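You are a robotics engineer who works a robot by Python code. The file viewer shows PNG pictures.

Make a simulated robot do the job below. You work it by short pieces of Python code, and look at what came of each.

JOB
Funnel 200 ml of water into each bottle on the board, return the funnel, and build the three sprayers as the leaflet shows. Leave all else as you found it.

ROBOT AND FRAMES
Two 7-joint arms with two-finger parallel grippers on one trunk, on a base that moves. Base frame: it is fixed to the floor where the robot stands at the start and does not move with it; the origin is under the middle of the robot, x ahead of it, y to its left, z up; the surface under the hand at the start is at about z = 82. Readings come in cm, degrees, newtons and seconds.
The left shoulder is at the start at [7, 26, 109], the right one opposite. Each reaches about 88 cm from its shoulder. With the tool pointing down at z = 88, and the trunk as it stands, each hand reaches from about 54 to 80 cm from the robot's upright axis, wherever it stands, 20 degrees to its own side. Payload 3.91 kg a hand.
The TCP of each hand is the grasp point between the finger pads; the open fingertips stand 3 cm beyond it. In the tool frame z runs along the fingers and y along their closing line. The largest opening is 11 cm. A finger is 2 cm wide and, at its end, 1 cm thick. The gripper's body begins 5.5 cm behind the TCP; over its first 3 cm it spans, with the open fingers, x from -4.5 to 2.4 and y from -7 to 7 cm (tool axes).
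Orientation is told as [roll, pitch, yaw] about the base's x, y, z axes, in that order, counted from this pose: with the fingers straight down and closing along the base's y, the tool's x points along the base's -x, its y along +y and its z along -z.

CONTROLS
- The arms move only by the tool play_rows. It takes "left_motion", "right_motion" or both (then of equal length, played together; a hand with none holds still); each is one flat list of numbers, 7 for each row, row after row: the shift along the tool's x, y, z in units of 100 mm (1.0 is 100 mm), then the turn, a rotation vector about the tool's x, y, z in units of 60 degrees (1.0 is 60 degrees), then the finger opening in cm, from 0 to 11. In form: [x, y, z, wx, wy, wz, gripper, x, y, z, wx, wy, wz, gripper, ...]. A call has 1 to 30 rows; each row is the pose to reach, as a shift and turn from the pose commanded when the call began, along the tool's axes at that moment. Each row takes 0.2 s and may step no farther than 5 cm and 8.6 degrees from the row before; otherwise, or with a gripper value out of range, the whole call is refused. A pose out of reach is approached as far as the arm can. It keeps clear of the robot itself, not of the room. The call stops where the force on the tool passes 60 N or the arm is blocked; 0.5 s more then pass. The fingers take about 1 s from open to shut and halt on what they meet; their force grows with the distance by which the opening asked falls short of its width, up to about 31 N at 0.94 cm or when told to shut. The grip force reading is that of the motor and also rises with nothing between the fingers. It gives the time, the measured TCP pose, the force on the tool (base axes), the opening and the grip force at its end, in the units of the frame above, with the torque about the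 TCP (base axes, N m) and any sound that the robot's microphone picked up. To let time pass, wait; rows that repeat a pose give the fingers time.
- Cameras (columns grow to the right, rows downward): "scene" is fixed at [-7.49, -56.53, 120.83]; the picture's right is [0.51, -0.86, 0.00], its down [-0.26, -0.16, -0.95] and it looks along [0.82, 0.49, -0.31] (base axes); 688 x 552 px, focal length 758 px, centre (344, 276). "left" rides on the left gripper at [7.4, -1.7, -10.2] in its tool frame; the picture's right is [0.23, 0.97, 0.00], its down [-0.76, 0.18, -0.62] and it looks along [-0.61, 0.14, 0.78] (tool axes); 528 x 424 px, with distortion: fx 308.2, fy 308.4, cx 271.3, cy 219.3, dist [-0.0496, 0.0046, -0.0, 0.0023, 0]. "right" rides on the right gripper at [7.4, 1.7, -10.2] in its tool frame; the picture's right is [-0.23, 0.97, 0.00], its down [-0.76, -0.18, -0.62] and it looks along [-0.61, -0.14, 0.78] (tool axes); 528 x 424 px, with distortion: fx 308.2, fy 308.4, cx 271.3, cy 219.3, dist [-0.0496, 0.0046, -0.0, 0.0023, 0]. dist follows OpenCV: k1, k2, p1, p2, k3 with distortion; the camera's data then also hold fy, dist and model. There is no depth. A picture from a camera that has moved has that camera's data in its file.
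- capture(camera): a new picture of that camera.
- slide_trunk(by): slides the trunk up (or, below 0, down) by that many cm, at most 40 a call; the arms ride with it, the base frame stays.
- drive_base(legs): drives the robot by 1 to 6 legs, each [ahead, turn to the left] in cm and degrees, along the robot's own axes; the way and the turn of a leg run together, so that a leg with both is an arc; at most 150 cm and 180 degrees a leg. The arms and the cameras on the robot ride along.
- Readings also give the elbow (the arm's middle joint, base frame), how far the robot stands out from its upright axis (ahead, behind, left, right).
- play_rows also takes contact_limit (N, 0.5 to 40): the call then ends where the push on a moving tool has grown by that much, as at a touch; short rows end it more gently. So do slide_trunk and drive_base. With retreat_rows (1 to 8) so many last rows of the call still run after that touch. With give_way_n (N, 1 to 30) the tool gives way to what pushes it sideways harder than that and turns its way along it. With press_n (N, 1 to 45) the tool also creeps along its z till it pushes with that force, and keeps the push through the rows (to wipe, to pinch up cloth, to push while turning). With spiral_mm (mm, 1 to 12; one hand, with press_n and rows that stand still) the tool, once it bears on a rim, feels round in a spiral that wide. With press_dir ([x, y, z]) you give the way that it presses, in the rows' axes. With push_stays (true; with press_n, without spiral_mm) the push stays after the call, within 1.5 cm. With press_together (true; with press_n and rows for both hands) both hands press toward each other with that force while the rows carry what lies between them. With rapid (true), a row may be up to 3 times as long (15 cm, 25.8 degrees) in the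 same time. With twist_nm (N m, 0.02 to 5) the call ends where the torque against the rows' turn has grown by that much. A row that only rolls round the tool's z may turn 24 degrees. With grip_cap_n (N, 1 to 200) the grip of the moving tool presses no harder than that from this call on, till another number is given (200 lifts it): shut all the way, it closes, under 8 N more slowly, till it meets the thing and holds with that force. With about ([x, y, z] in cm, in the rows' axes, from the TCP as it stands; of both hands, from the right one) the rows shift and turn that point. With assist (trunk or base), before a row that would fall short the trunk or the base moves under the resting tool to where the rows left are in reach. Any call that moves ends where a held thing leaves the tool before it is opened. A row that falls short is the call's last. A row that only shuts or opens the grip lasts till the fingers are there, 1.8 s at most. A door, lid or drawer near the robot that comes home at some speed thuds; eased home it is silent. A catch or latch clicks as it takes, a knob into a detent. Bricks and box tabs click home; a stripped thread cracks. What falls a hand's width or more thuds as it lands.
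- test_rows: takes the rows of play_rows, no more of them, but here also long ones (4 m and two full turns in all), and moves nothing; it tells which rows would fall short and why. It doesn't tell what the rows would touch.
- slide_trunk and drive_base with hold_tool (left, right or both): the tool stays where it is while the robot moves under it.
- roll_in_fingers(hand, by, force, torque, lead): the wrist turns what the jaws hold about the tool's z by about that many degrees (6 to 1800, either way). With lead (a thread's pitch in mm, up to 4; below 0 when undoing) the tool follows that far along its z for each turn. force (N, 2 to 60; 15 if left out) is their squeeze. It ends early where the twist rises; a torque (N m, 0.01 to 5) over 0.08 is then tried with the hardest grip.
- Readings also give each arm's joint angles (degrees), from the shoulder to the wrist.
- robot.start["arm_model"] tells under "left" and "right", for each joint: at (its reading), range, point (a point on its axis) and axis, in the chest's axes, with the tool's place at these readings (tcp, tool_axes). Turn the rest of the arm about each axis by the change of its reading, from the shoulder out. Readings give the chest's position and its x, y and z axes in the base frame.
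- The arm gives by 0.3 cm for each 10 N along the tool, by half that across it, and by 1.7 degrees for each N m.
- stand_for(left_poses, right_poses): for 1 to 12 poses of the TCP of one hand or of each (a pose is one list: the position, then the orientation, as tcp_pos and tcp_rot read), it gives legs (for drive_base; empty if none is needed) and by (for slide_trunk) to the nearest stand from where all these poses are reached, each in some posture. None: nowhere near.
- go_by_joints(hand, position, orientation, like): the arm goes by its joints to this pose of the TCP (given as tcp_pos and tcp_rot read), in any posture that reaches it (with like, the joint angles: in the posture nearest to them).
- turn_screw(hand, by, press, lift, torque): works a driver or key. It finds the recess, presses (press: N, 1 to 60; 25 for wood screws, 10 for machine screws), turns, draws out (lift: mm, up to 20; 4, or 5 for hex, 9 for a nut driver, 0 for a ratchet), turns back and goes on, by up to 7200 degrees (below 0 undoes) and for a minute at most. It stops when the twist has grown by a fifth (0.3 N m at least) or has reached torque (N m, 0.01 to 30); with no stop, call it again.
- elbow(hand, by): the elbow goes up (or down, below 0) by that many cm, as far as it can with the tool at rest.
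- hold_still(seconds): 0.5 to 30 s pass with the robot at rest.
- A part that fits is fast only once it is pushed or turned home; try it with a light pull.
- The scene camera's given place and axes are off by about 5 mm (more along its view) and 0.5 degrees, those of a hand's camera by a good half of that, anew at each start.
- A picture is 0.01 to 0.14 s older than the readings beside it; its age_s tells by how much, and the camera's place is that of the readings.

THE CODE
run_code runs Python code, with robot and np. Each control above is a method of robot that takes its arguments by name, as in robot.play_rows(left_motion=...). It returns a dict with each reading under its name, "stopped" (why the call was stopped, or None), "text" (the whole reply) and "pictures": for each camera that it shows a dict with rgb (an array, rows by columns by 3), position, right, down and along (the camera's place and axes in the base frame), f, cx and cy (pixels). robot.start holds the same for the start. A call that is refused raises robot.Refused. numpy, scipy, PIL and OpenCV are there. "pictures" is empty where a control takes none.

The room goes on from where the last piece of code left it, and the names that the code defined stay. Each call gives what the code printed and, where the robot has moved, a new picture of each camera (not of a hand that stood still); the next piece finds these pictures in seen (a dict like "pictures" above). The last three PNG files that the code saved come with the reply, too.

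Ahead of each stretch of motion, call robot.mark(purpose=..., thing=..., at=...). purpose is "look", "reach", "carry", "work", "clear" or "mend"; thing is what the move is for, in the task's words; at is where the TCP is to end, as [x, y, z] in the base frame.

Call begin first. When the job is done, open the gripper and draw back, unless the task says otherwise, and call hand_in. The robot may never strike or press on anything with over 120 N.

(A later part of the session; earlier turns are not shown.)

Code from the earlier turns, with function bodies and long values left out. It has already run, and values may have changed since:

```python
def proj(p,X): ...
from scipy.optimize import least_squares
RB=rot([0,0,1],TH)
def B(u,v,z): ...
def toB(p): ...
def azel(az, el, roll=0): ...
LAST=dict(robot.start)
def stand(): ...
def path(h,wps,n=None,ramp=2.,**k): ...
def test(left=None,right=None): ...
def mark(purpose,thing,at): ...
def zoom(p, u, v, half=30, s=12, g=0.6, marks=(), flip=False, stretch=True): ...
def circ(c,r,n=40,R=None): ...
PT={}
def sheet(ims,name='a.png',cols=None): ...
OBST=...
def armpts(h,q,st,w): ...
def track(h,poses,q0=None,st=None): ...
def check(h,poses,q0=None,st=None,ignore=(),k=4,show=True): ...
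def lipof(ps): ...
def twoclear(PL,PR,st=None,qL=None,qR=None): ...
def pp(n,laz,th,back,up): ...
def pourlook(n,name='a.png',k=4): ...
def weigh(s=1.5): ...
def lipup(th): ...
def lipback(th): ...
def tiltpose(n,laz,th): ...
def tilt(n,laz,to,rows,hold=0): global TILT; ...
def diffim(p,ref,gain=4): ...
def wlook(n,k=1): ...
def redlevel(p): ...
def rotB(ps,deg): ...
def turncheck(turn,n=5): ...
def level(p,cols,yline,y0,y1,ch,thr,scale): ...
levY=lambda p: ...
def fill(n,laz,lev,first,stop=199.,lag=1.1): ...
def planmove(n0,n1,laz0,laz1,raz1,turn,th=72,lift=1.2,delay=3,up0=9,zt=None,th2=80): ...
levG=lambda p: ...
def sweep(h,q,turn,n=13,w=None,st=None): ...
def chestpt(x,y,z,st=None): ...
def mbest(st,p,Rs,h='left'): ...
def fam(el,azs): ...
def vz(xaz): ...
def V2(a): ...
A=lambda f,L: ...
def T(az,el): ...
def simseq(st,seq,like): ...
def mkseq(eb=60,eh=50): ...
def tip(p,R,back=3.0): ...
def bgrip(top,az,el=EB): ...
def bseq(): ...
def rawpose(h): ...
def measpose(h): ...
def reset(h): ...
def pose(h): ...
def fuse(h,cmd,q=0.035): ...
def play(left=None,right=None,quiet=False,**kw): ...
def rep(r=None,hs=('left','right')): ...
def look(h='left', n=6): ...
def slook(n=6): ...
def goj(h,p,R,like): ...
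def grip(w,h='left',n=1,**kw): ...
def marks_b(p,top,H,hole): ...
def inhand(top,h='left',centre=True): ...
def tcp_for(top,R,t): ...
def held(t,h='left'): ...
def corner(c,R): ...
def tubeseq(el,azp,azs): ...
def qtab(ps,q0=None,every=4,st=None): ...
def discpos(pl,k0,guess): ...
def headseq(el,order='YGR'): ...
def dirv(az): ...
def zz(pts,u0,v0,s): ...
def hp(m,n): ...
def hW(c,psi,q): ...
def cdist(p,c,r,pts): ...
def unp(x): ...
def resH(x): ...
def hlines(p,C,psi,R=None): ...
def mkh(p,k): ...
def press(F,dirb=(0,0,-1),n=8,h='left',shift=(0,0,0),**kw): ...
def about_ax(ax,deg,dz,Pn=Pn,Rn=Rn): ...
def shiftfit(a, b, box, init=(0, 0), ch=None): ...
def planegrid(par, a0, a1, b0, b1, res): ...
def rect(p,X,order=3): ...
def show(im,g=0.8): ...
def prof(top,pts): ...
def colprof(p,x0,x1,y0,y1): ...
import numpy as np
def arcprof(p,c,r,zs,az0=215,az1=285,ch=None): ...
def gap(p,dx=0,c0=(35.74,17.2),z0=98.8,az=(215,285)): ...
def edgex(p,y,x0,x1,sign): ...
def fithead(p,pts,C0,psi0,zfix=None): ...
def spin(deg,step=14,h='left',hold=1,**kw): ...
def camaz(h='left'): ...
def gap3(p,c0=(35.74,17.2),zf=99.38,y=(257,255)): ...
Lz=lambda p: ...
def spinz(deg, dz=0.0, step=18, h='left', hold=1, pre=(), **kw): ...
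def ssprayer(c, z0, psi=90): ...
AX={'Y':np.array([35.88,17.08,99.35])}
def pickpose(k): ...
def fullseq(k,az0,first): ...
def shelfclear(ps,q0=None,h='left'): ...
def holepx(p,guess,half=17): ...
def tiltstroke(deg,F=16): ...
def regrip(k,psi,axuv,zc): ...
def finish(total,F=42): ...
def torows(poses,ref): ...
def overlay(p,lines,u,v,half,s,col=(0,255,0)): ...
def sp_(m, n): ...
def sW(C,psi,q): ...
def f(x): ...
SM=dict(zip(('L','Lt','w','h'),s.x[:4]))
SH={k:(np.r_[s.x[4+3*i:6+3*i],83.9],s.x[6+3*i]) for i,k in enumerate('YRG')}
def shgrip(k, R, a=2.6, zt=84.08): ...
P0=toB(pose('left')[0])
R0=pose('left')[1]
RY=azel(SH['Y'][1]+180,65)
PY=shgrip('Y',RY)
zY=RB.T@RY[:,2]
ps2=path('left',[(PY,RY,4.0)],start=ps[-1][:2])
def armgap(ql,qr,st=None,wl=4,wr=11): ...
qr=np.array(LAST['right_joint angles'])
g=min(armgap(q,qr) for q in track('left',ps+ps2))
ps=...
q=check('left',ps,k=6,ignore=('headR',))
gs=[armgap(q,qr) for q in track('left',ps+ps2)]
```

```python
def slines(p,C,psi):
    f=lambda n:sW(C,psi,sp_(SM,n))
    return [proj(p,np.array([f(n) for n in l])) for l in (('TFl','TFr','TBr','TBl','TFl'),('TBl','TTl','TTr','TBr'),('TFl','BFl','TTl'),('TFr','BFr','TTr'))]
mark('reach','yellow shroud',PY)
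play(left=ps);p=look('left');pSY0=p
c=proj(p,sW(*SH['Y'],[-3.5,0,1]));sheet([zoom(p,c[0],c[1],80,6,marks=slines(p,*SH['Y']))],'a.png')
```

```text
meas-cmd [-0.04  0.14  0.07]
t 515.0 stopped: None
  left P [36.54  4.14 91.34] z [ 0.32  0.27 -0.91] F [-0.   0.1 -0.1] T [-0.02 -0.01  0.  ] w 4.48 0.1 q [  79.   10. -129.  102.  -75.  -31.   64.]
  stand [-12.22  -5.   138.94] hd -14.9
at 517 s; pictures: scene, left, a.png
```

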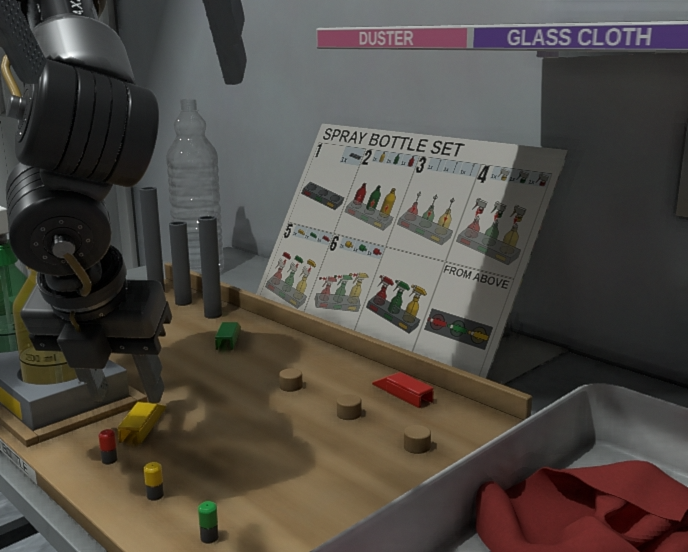

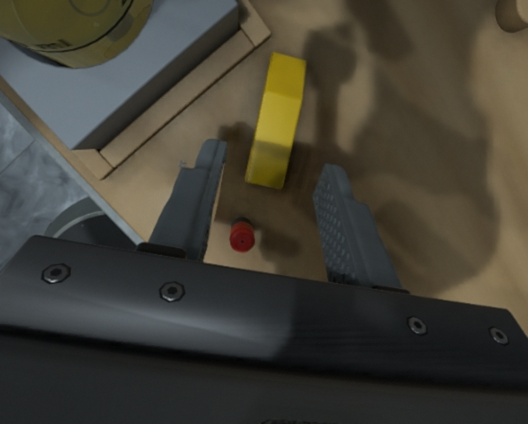

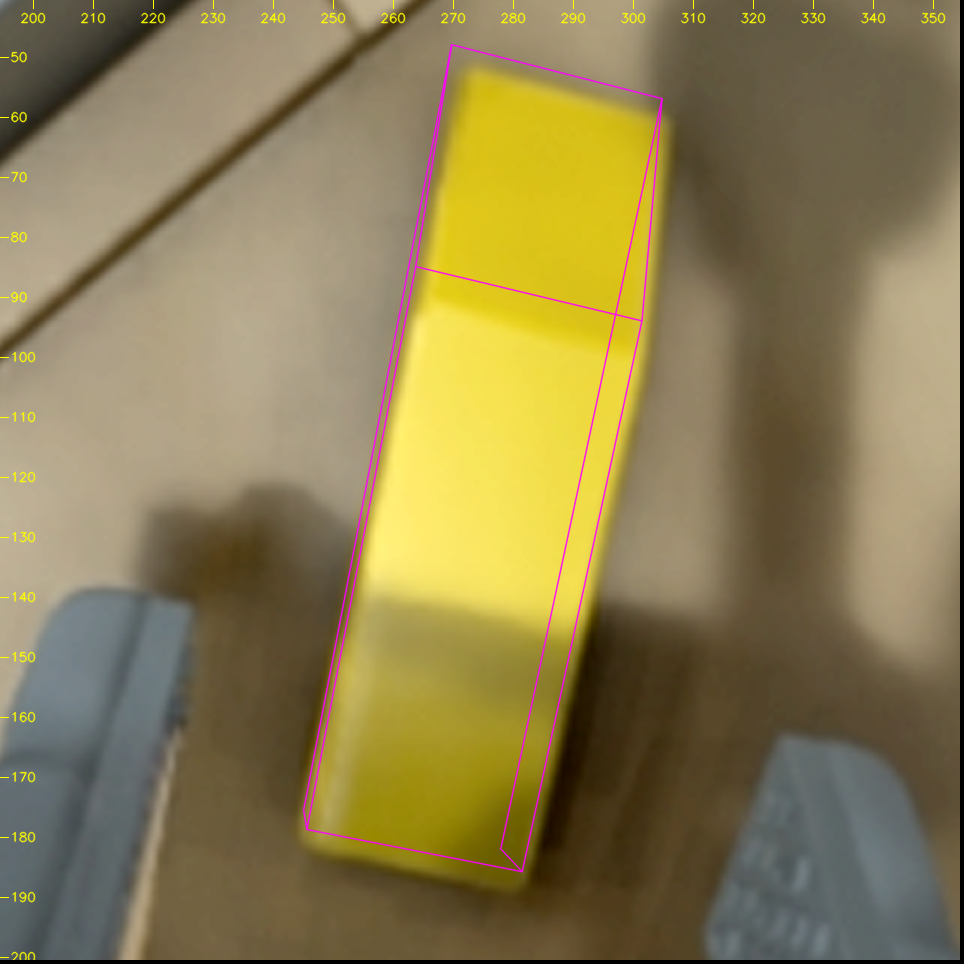

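```python
ptsY=dict(zip(['TTr','TTl','TBr','TBl','TFr','TFl'],zz([(463,65),(672,116),(420,297),(646,355),(299,848),(527,893)],195,41,6)))
def fitsh(p,pts,C0,psi0,free=(),zfix=True):
    def f(x):
        m=dict(SM);m.update(zip(free,x[4:]));r=[]
        for n,px in pts.items(): r+=list(proj(p,sW(x[:3],x[3],sp_(m,n)))-px)
        if zfix: r.append((x[2]-C0[2])/0.02)
        return r
    s=least_squares(f,np.r_[C0,psi0,[SM[k] for k in free]]);print(s.x.round(2),np.round(s.fun,1));return s.x
x=fitsh(pSY0,ptsY,*SH['Y']);x=fitsh(pSY0,ptsY,*SH['Y'],free=('L','Lt','w'))
c=proj(p,B(*PT['nozR']));print(c)
sheet([zoom(p,242,236,24,18,marks=[c,proj(p,circ(np.array(PT['nozR'])-[0,0,0.1],0.65))]),zoom(p,242,236,24,18)],'a.png')
```

```text
[  36.68    4.13   83.9  -140.93] [-0.4  0.6 -0.4  1.5  0.4 -1.1  0.2 -1.2  1.2  0.2 -1.1  0.2  0.1]
[  36.69    4.13   83.9  -140.94    7.59    5.1     1.08] [-0.5 -0.6  0.2  0.6 -0.2  0.   0.3  0.   0.9 -0.  -0.7  0.1  0. ]
[241.11 238.44]
a.png offsets [(0, 0), (868, 0)]
at 517 s; pictures: a.png
```

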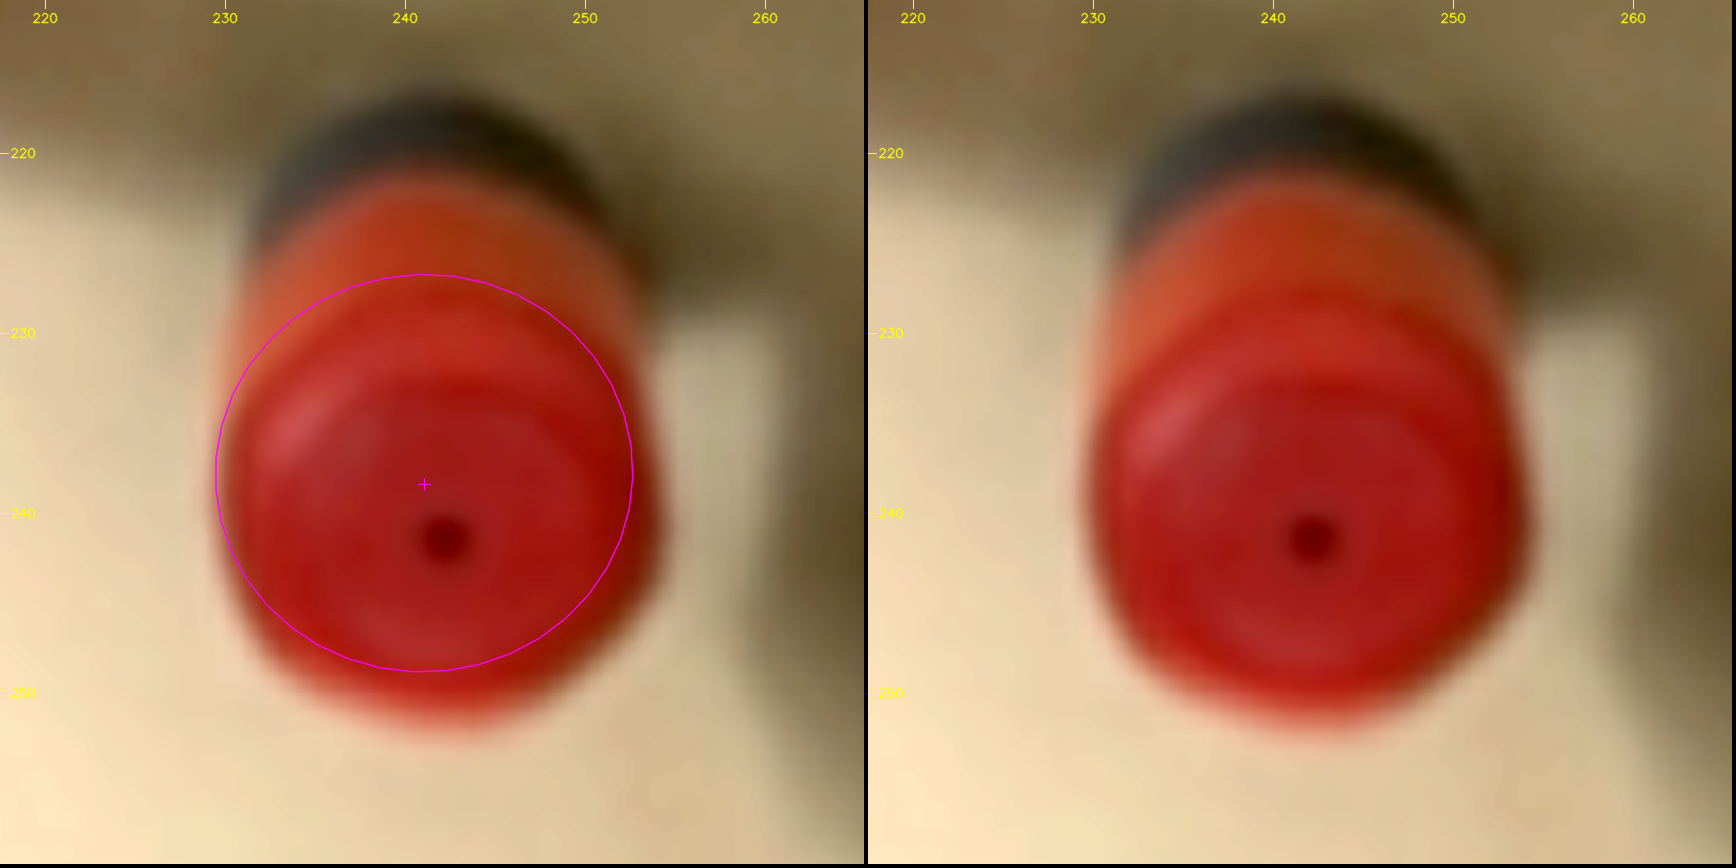

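```python
SM.update(L=7.58,Lt=5.11,w=1.07);SH['Y']=(np.array([36.69,4.13,83.9]),-140.9)
RY=azel(SH['Y'][1]+180,65);PY=shgrip('Y',RY,zt=84.12);print(PY)
ps=path('left',[(PY,RY,3.4)],v=1.8)+[(B(*PY),RY,0.)]
r=play(left=ps,contact_limit=8)
p=look('left');pSY1=p
c=proj(p,sW(*SH['Y'],[-3.5,0,1]));sheet([zoom(p,c[0],c[1],96,5,marks=slines(p,*SH['Y']))],'a.png');print(c)
```

```text
[37.89  5.1  87.26]
  meas-cmd [-0.02 -0.05 -0.01]
t 522.1 stopped: None
  left P [37.88  5.08 87.26] z [ 0.33  0.27 -0.91] F [-0.5  0.3 -0.7] T [-0.01 -0.   -0.03] w 2.1 31.1 q [  75.   11. -130.   94.  -69.  -34.   55.]
  stand [-12.23  -5.06 138.84] hd -14.9
[274.95 156.18]
at 524 s; pictures: scene, left, a.png
```

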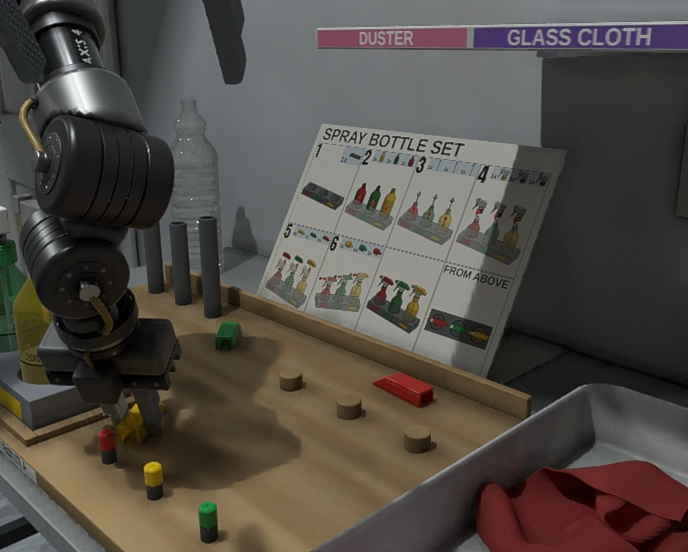

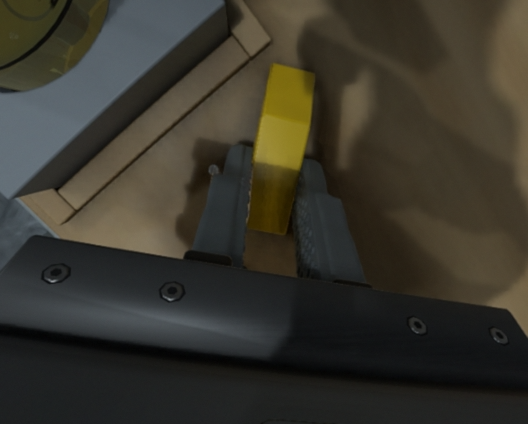

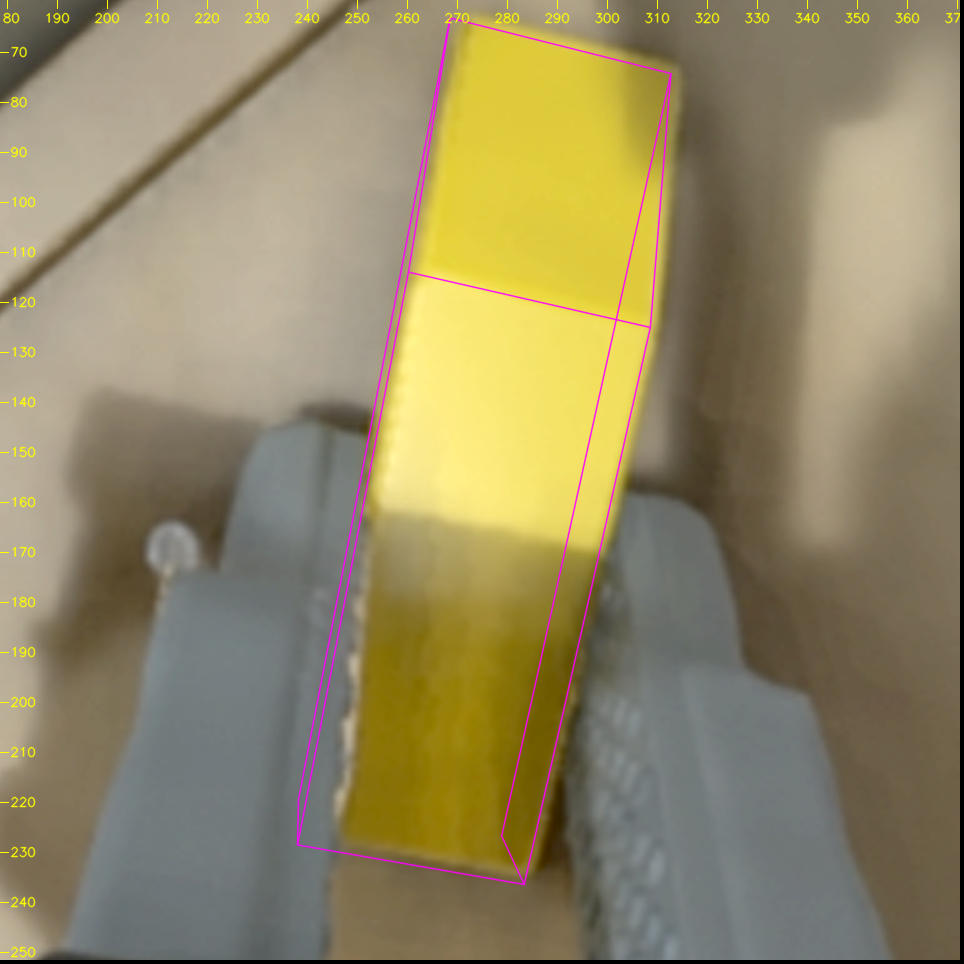

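```python
x=fitsh(p,dict(zip(['TTl','TBr','TBl','TFl'],zz([(684,64),(415,268),(658,320),(535,879)],179,60,5))),*SH['Y'])
def holdsh(x,h='left'):
    # in-hand frame of the shroud: origin and axes in tool coordinates
    pt,R=pose(h);o=R.T@(B(*x[:3])-pt);A=R.T@RB@np.stack([dirv(x[3]),dirv(x[3]+90),[0,0,1.]],1);return o,A
oS,AS=holdsh(x);print(oS,AS.round(3))
def shpose(C,psi,o=None,A=None):
    o=oS if o is None else o;A=AS if A is None else A
    R=RB@np.stack([dirv(psi),dirv(psi+90),[0,0,1.]],1)@A.T
    return np.array(C,float)-RB.T@(R@o),R
def shnow(h='left'):
    pt,R=pose(h);M=RB.T@R@AS;return toB(pt+R@oS),np.degrees(np.arctan2(M[1,0],M[0,0])),np.degrees(np.arcsin(M[2,0])),np.degrees(np.arcsin(M[2,1]))
print(shnow())
# hover: shroud's bottom 0.8 above the block's top
Ph,Rh=shpose(AX['Y']+[0,2.55,7.4],90);print(Ph)
P0=toB(pose('left')[0])
ps=path('left',[(P0+[0.2,-0.3,4],RY,0.),(P0+[2.5,-1.0,14],azel(25,77),0.),([39.5,7.5,110.5],azel(-20,78),0.),(Ph+[1.0,-2,2.2],azel(-70,68),0.),(Ph,Rh,0.)],w=7.5,v=3.2)
q=check('left',ps,k=6,ignore=('shY','board','table'));qtab(ps);test(left=ps)
print(min(armgap(q,qr) for q in track('left',ps)))
def shclear(ps,ign=()):
    pts=np.array([[a,b,z] for a in np.linspace(0,-7.58,7) for b in (-1.07,1.07) for z in (0,1.72 if a>-5.2 else 0)]);best={}
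    for i,(pt,R,g) in enumerate(ps):
        X=toB(pt+(oS+pts@AS.T)@R.T)
        for k,f in OBST.items():
            if k in ign: continue
            d=f(X).min()
            if d<best.get(k,(99,))[0]: best[k]=(d,i)
    print(' shroud clear',', '.join('%s %.1f@%d'%(k,*v) for k,v in sorted(best.items(),key=lambda a:a[1][0])[:4]))
shclear(ps,('shY','board','table'))
```

```text
[  36.8     4.11   83.9  -140.73] [-1.   0.6  0.6 -0.5  0.4  0.1 -0.1 -0.1  0.1]
[-2.74  0.08  2.42] [[-0.91  0.    0.42]
 [ 0.    1.    0.  ]
 [-0.42  0.   -0.91]]
(array([36.8 ,  4.11, 83.9 ]), np.float64(-140.7321281992207), np.float64(4.344998204082144e-15), np.float64(2.081343548145387e-15))
[ 35.95  18.17 110.1 ]
 check left 22 rows margin 12 jump 11 end q [ 108.   71. -125.  125.  -50.    5. -114.] elbow [ 24.  48. 142.] | finger/headY 1.0@21, finger/nozR 3.1@0, body/botY 3.6@0, finger/rack 4.0@0, body/headY 4.1@4, body/nozR 4.6@0
    0 [38.  5. 88.] [  77.   11. -131.   95.  -69.  -33.   56.]
    4 [ 40.   4. 100.] [  93.   20. -127.  110.  -66.  -20.   41.]
    8 [ 40.   6. 107.] [ 103.   31. -124.  121.  -63.  -16.    9.]
    12 [ 39.  10. 111.] [ 109.   44. -124.  129.  -58.  -14.  -27.]
    16 [ 37.  15. 112.] [ 111.   62. -124.  131.  -53.   -9.  -72.]
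    20 [ 36.  18. 110.] [ 109.   71. -125.  126.  -50.    4. -112.]
test(22 rows): every row is in reach
(np.float64(5.0), 'w5', 'finger')
 shroud clear headY 0.8@21, rack 2.3@0, nozR 2.3@0, botY 5.8@21
at 527 s; pictures: scene
```

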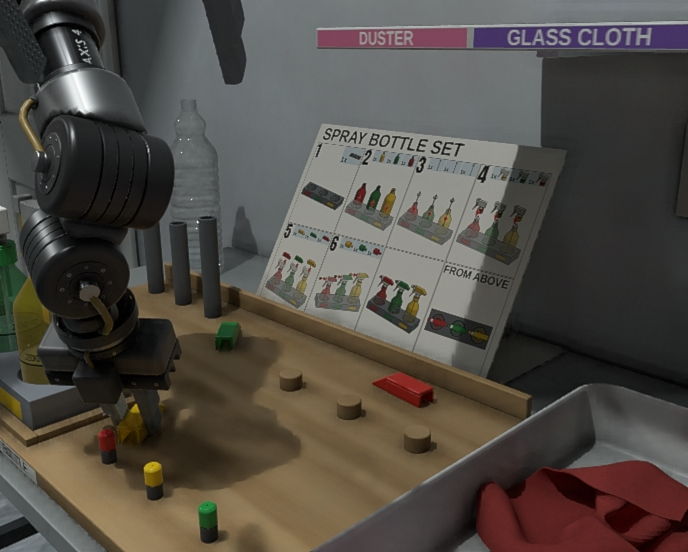

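```python
Ph,Rh=shpose(AX['Y']+[0,1.9,7.3],90)
ps=path('left',[(P0+[0.2,-0.3,4],RY,0.),(P0+[2.5,-1.0,14],azel(25,77),0.),([39.5,7.5,110.5],azel(-20,78),0.),(Ph+[1.0,-2,1.8],azel(-70,68),0.),(Ph,Rh,0.)],w=7.5,v=3.2)
shclear(ps,('shY','board','table'))
mark('carry','yellow shroud',Ph)
play(left=ps);OBST.pop('shY');p=look('left');S=slook();pSY2=p;sSY2=S
C,psn,_,_=shnow();print(shnow())
c=proj(S,B(*(AX['Y']+[0,0,6])))
sheet([zoom(p,272,185,100,5,marks=slines(p,C,psn)+hlines(p,AX['Y'],90)[:2]),zoom(S,c[0]+10,c[1]-5,48,10,marks=slines(S,C,psn)+hlines(S,AX['Y'],90)[:3])],'a.png')
```

```text
shroud clear headY 0.7@21, rack 2.3@0, nozR 2.3@0, botY 5.7@21
  meas-cmd [0.02 0.02 0.14]
t 531.6 stopped: None
  left P [ 35.96  17.53 110.07] z [-0.   -0.42 -0.91] F [ 0.2 -0.4  0.9] T [-0.07  0.03  0.  ] w 2.1 31.2 q [ 105.   71. -121.  125.  -50.    4. -113.]
  stand [-12.26  -5.09 139.05] hd -14.9
(array([ 35.89,  18.99, 106.71]), np.float64(89.98232263588328), np.float64(0.017687440178830196), np.float64(-0.0024797724765569726))
a.png offsets [(0, 0), (1004, 0)]
at 535 s; pictures: scene, left, a.png
```

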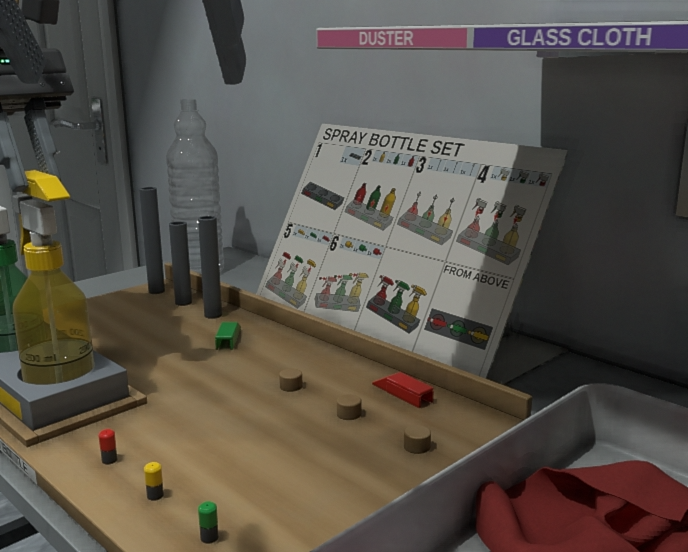

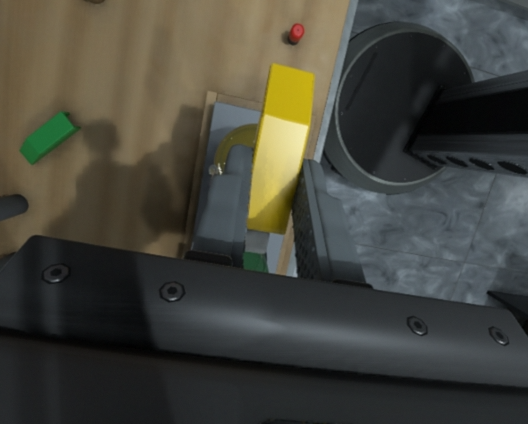

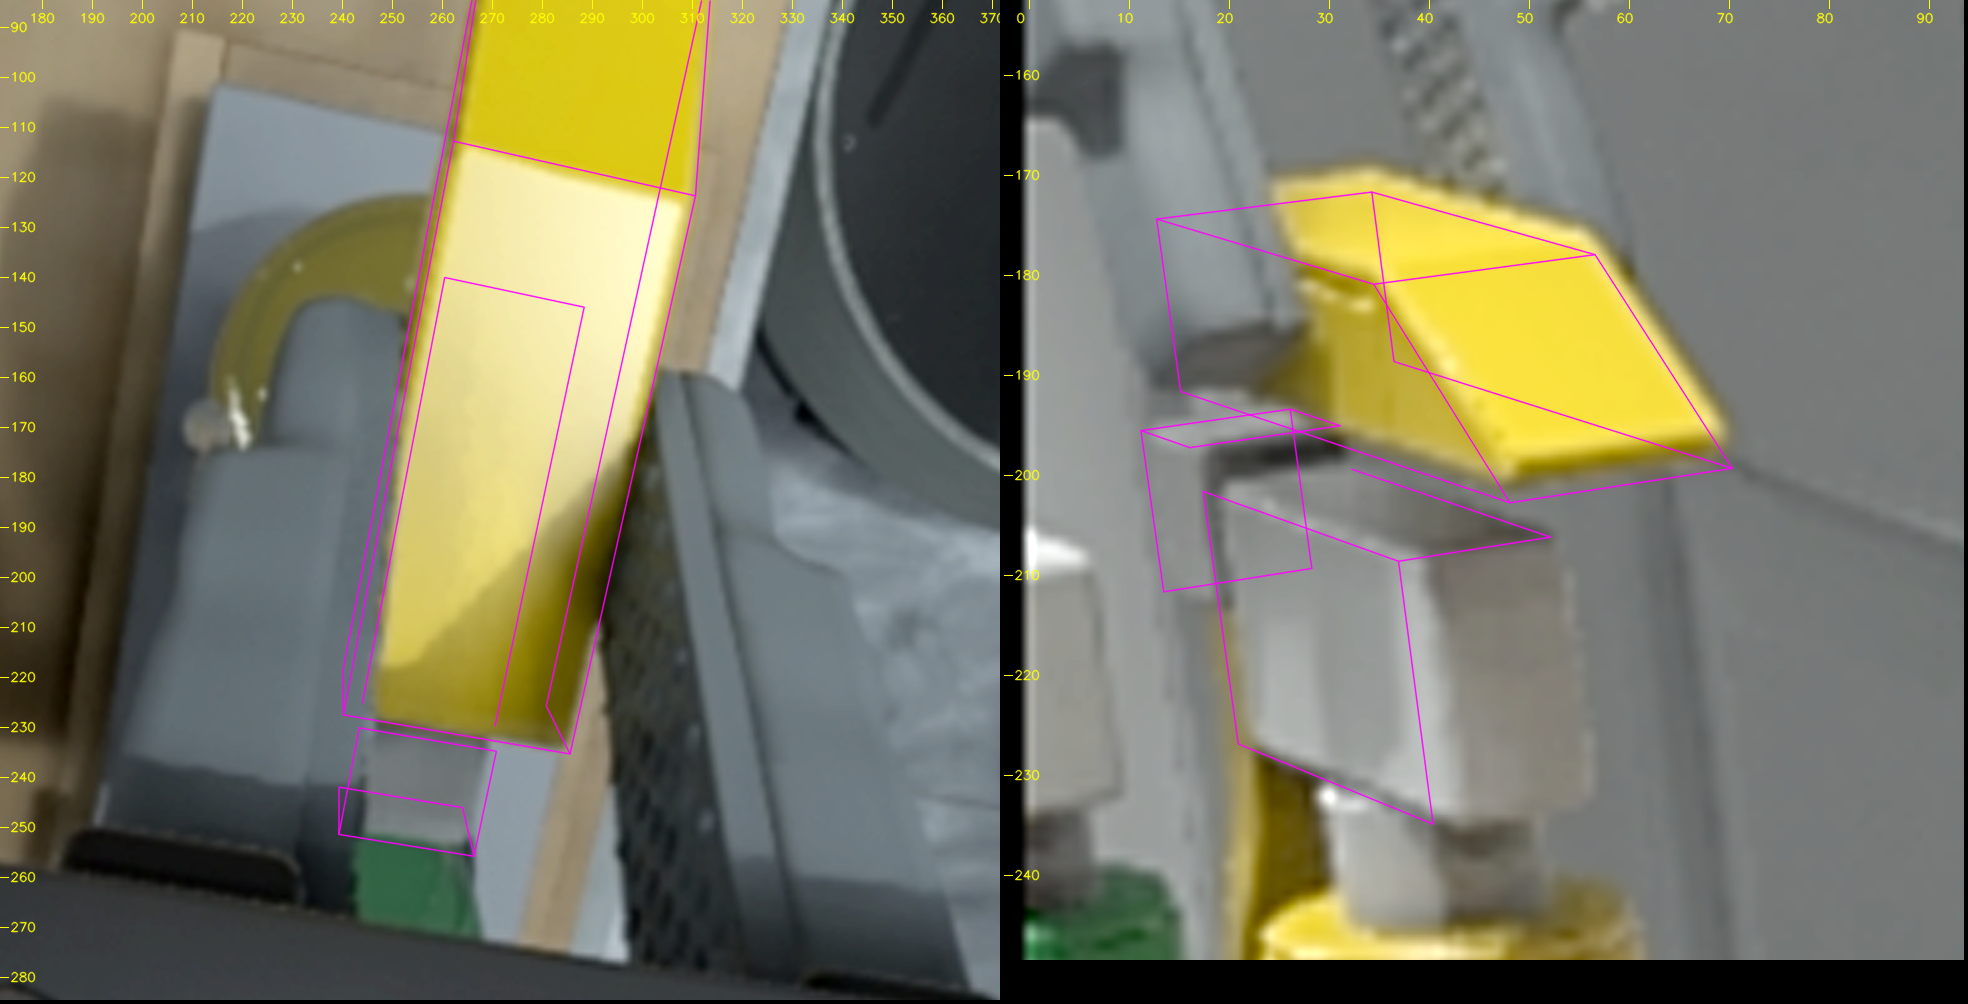

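```python
AX['Y']=np.array([35.96,17.0,99.35])
sheet([zoom(p,262,240,30,16,marks=slines(p,C,psn)+hlines(p,AX['Y'],90)[:1]),zoom(p,262,240,30,16)],'a.png')
sheet([zoom(S,38,205,40,12,marks=hlines(S,AX['Y'],90)[:3]),zoom(S,38,205,40,12)],'b.png')
```

```text
a.png offsets [(0, 0), (964, 0)]
b.png offsets [(0, 0), (964, 0)]
at 535 s; pictures: a.png, b.png
```

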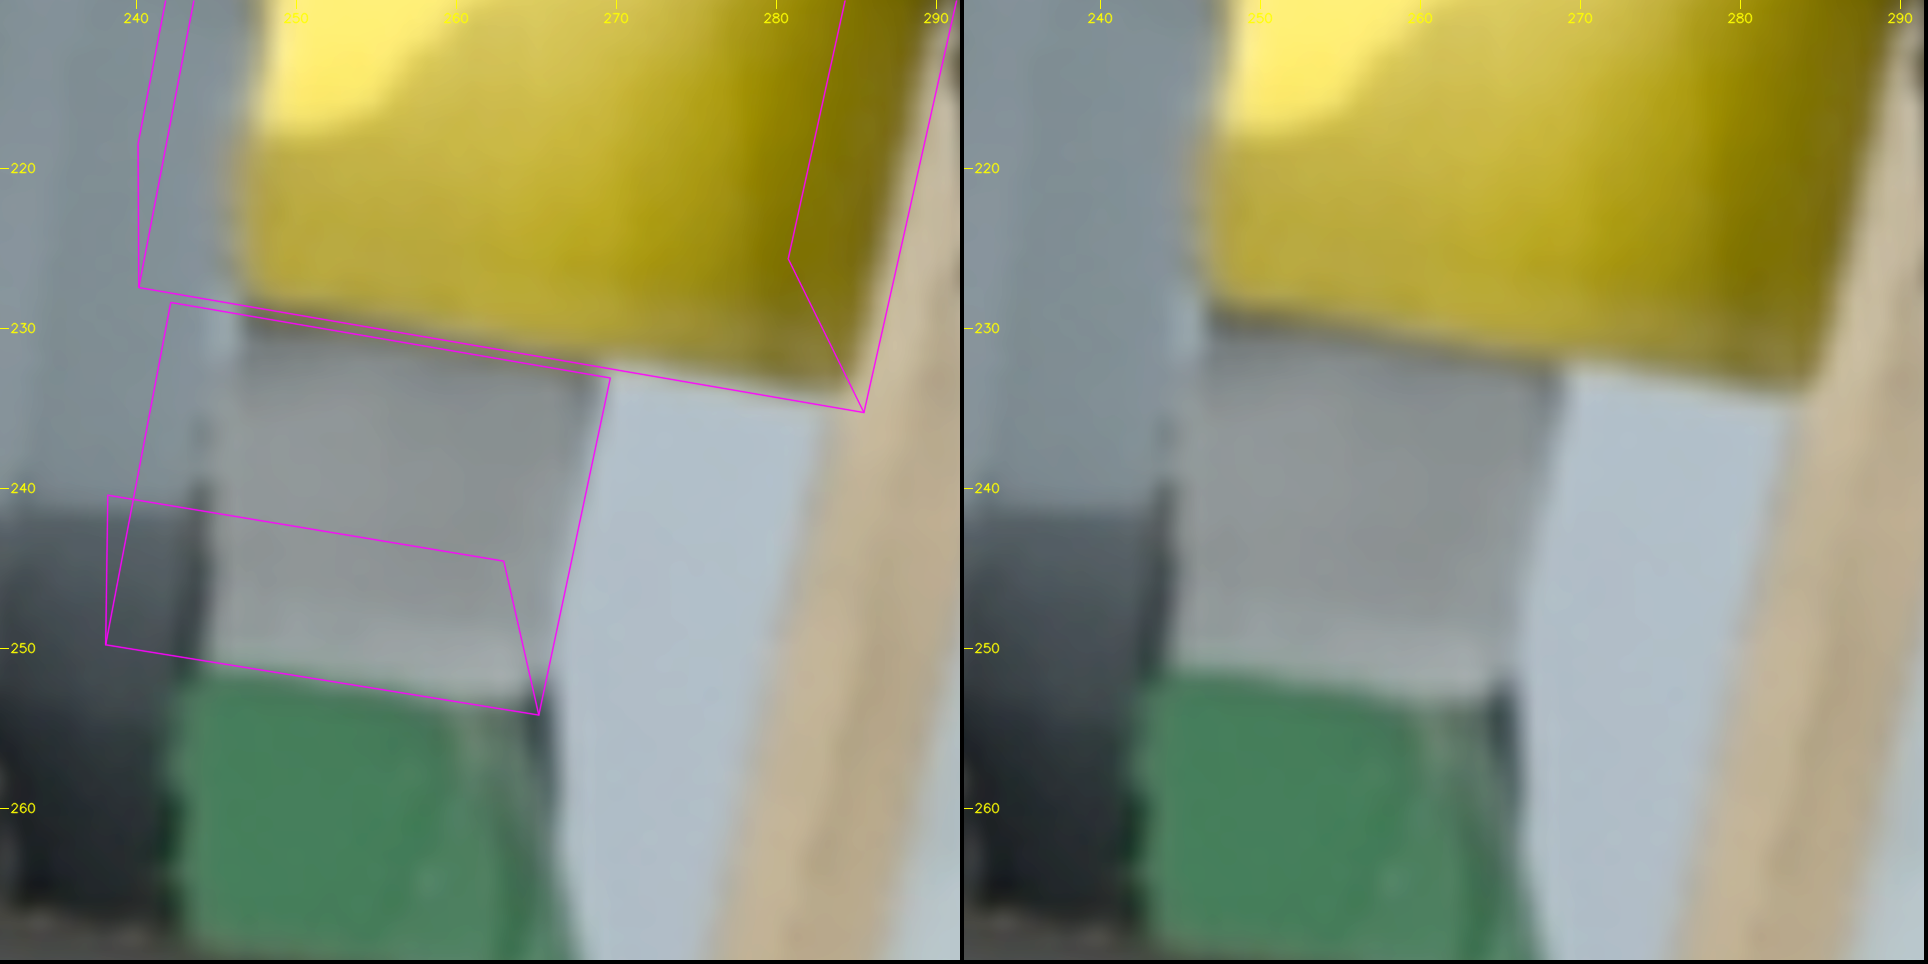

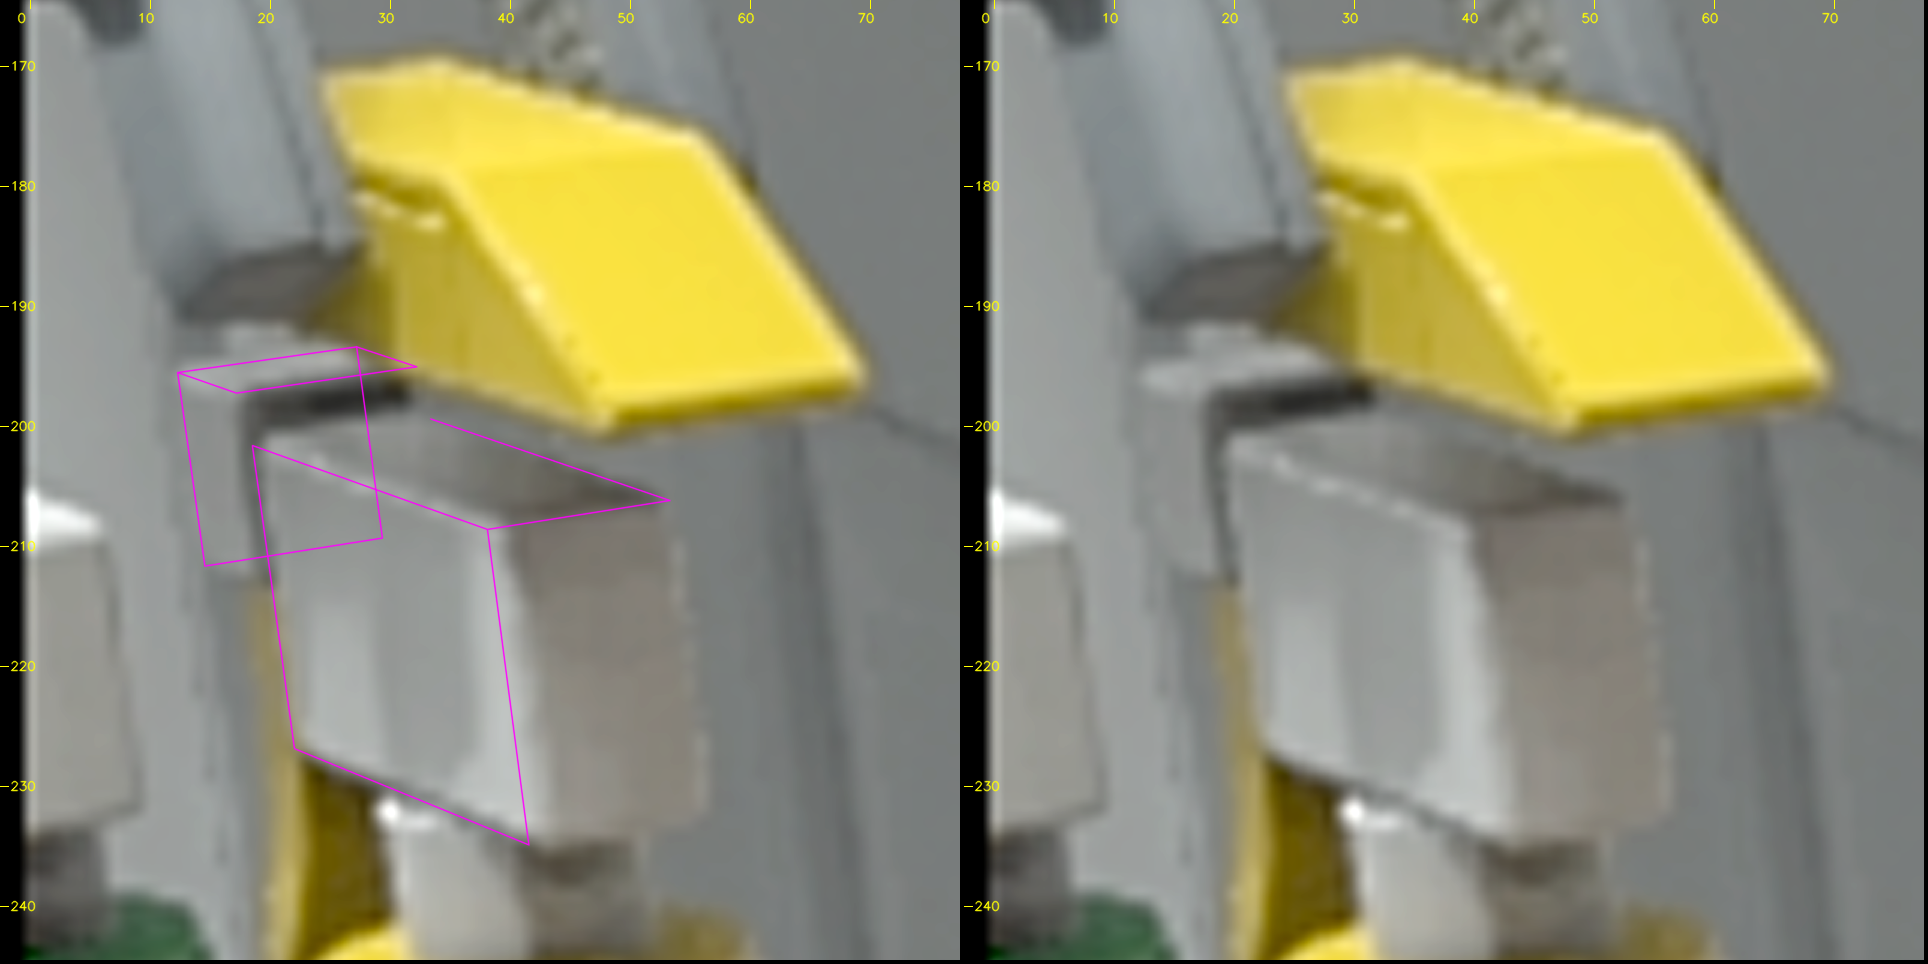

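```python
def shdown(k,a=2.58,du=-0.02,psi=90,z0=6.85,z1=4.35,lim=5):
    Cc=AX[k]+a*dirv(psi)+[du,0,0]
    P1,R1=shpose(Cc+[0,0,z0],psi);P2,_=shpose(Cc+[0,0,z1],psi)
    mark('carry',{'Y':'yellow','G':'green','R':'red'}[k]+' shroud',P2)
    ps=path('left',[(P1,R1,0.)],v=0.5,ramp=1.)+[(B(*(P1+(P2-P1)*t)),R1,0.) for t in np.linspace(0,1,9)[1:]]
    r=play(left=ps,contact_limit=lim);print(shnow(),'bottom above collar %.2f'%(shnow()[0][2]-AX[k][2]));print([l for l in r['text'].split('\n') if 'sound' in l or 'heard' in l]);return r
r=shdown('Y')
p=look('left');S=slook();C,psn,_,_=shnow()
sheet([zoom(p,262,225,45,10,marks=slines(p,C,psn)+hlines(p,AX['Y'],90)[:1]),zoom(S,40,210,40,12)],'a.png')
```

```text
t 537.6 stopped: stopped in row 11 (left hand): the force on the tool changed by as much as was asked; the commanded pose now lies on the row's line, as far along as the tool got
  > heard: snap
  left P [ 36.09  18.09 107.61] z [-0.   -0.42 -0.91] F [-0.5  0.4  0.2] T [-0.07  0.02  0.03] w 2.1 31.4 q [ 101.   71. -122.  123.  -47.    3. -117.]
  stand [-12.26  -5.09 139.04] hd -14.9
(array([ 36.01,  19.54, 104.26]), np.float64(90.05553268429335), np.float64(0.02398943088686705), np.float64(0.11216913614484647)) bottom above collar 4.91
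['heard: snap']
a.png offsets [(0, 0), (904, 0)]
at 540 s; pictures: scene, left, a.png
```

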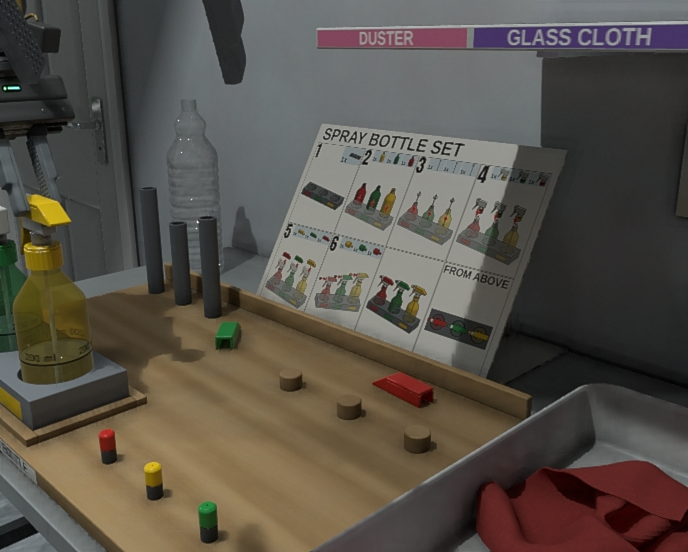

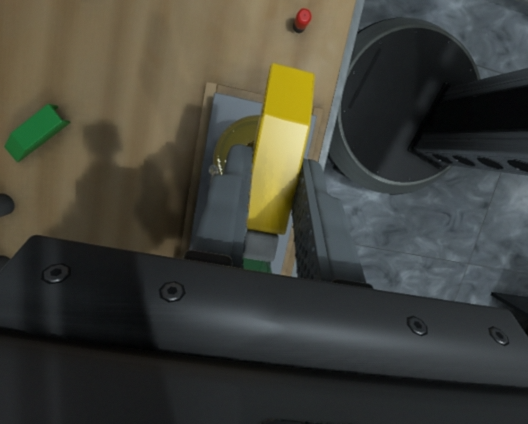

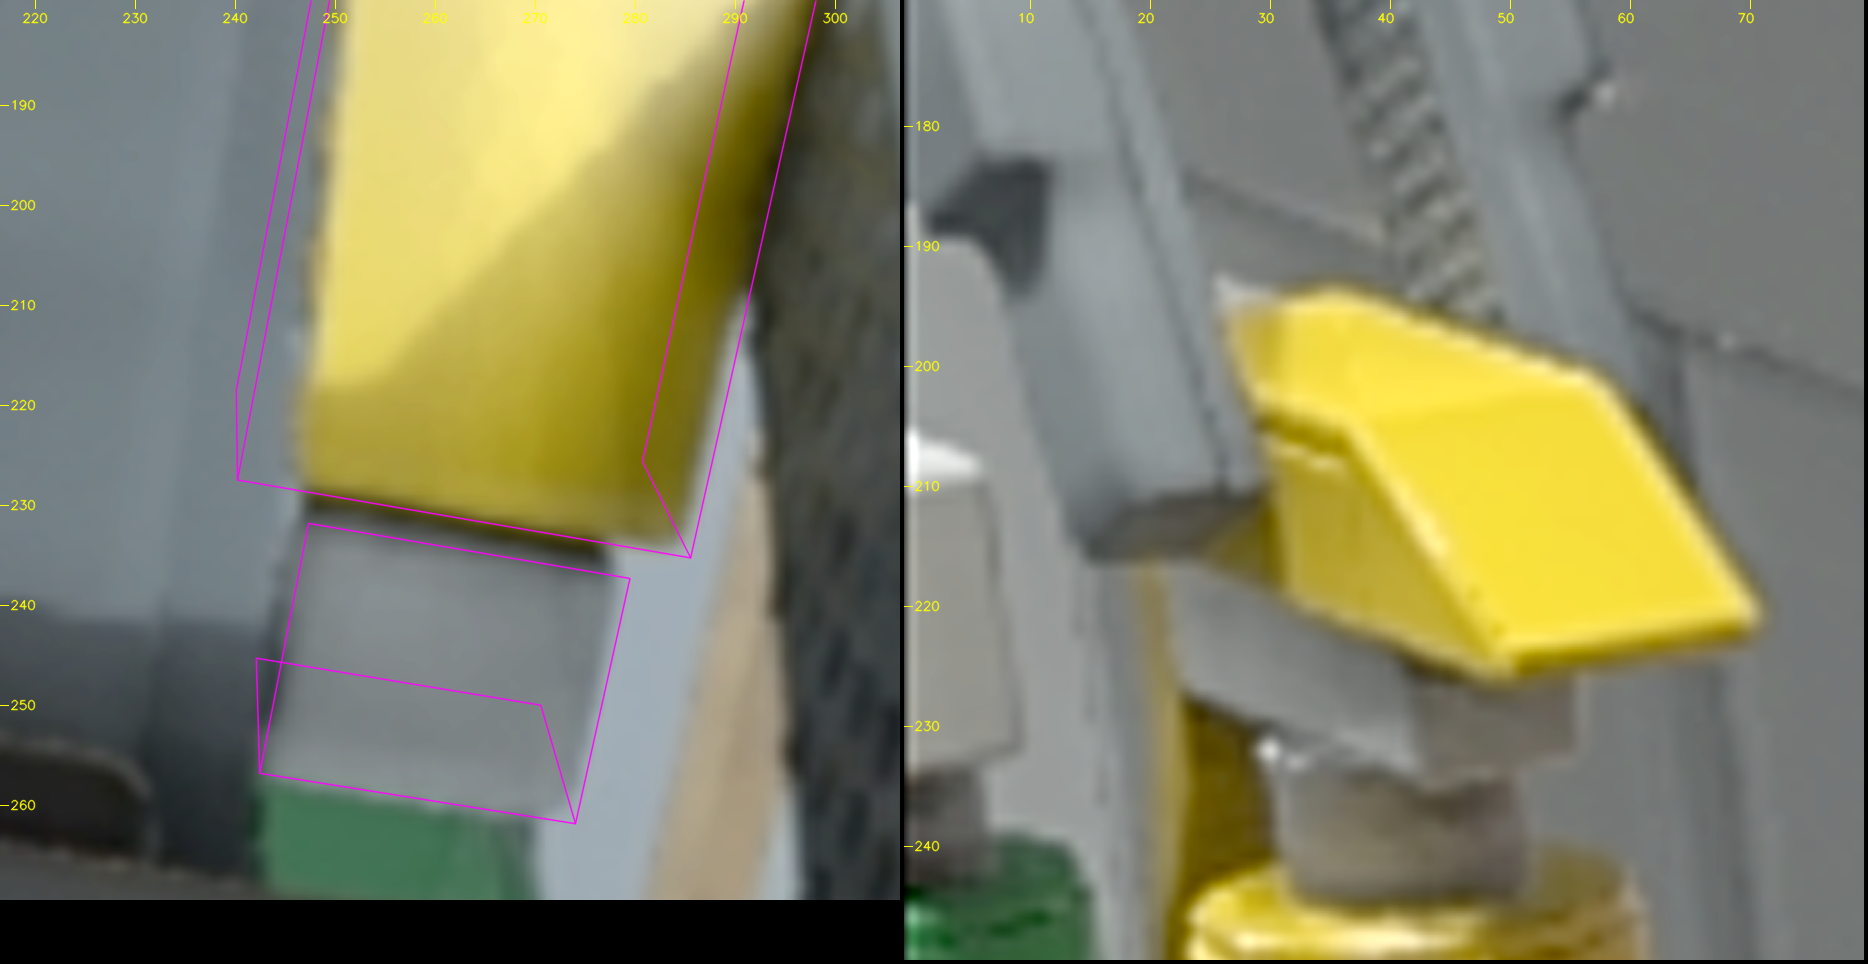

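```python
def shseat(k,d=0.65,up=0.35):
    P,R=pose('left');Pb=toB(P)
    mark('work',{'Y':'yellow','G':'green','R':'red'}[k]+' shroud',Pb)
    r=play(left=[(B(*(Pb-[0,0,x])),R,0.) for x in (d*0.35,d*0.7,d,d)],quiet=True);rep(r,('left',));print('  pressed: meas z',toB(measpose('left')[0])[2]-Pb[2])
    r=play(left=[(B(*(Pb+[0,0,x])),R,0.) for x in (-d*0.3,up*0.5,up,up,up)],quiet=True);rep(r,('left',));print('  pulled: meas z',toB(measpose('left')[0])[2]-Pb[2],r.get('left_mean force'))
    return Pb,R
Pb,Rb=shseat('Y')
S=slook();sheet([zoom(sSY2,40,290,(40,100),5),zoom(S,40,290,(40,100),5)],'a.png')
```

```text
t 541.6 stopped: None
  left P [ 36.09  18.09 106.96] z [-0.   -0.42 -0.91] F [ 0.6  1.6 12.2] T [-0.05  0.09  0.  ] w 2.1 31.0 q [ 100.   71. -121.  123.  -47.    3. -117.]
  stand [-12.41  -5.09 139.25] hd -14.9
  pressed: meas z 0.04124067023631994
t 543.2 stopped: None
  left P [ 36.    18.17 107.96] z [-0.   -0.42 -0.91] F [-0.1  0.4 -2.2] T [ 0.03 -0.   -0.01] w 2.1 31.0 q [ 101.   71. -121.  124.  -48.    3. -116.]
  stand [-12.17  -5.09 139.09] hd -14.9
  pulled: meas z 0.34543540684657614 [-0.35, -0.28, -2.78]
a.png offsets [(0, 0), (404, 0)]
at 545 s; pictures: scene, left, a.png
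```

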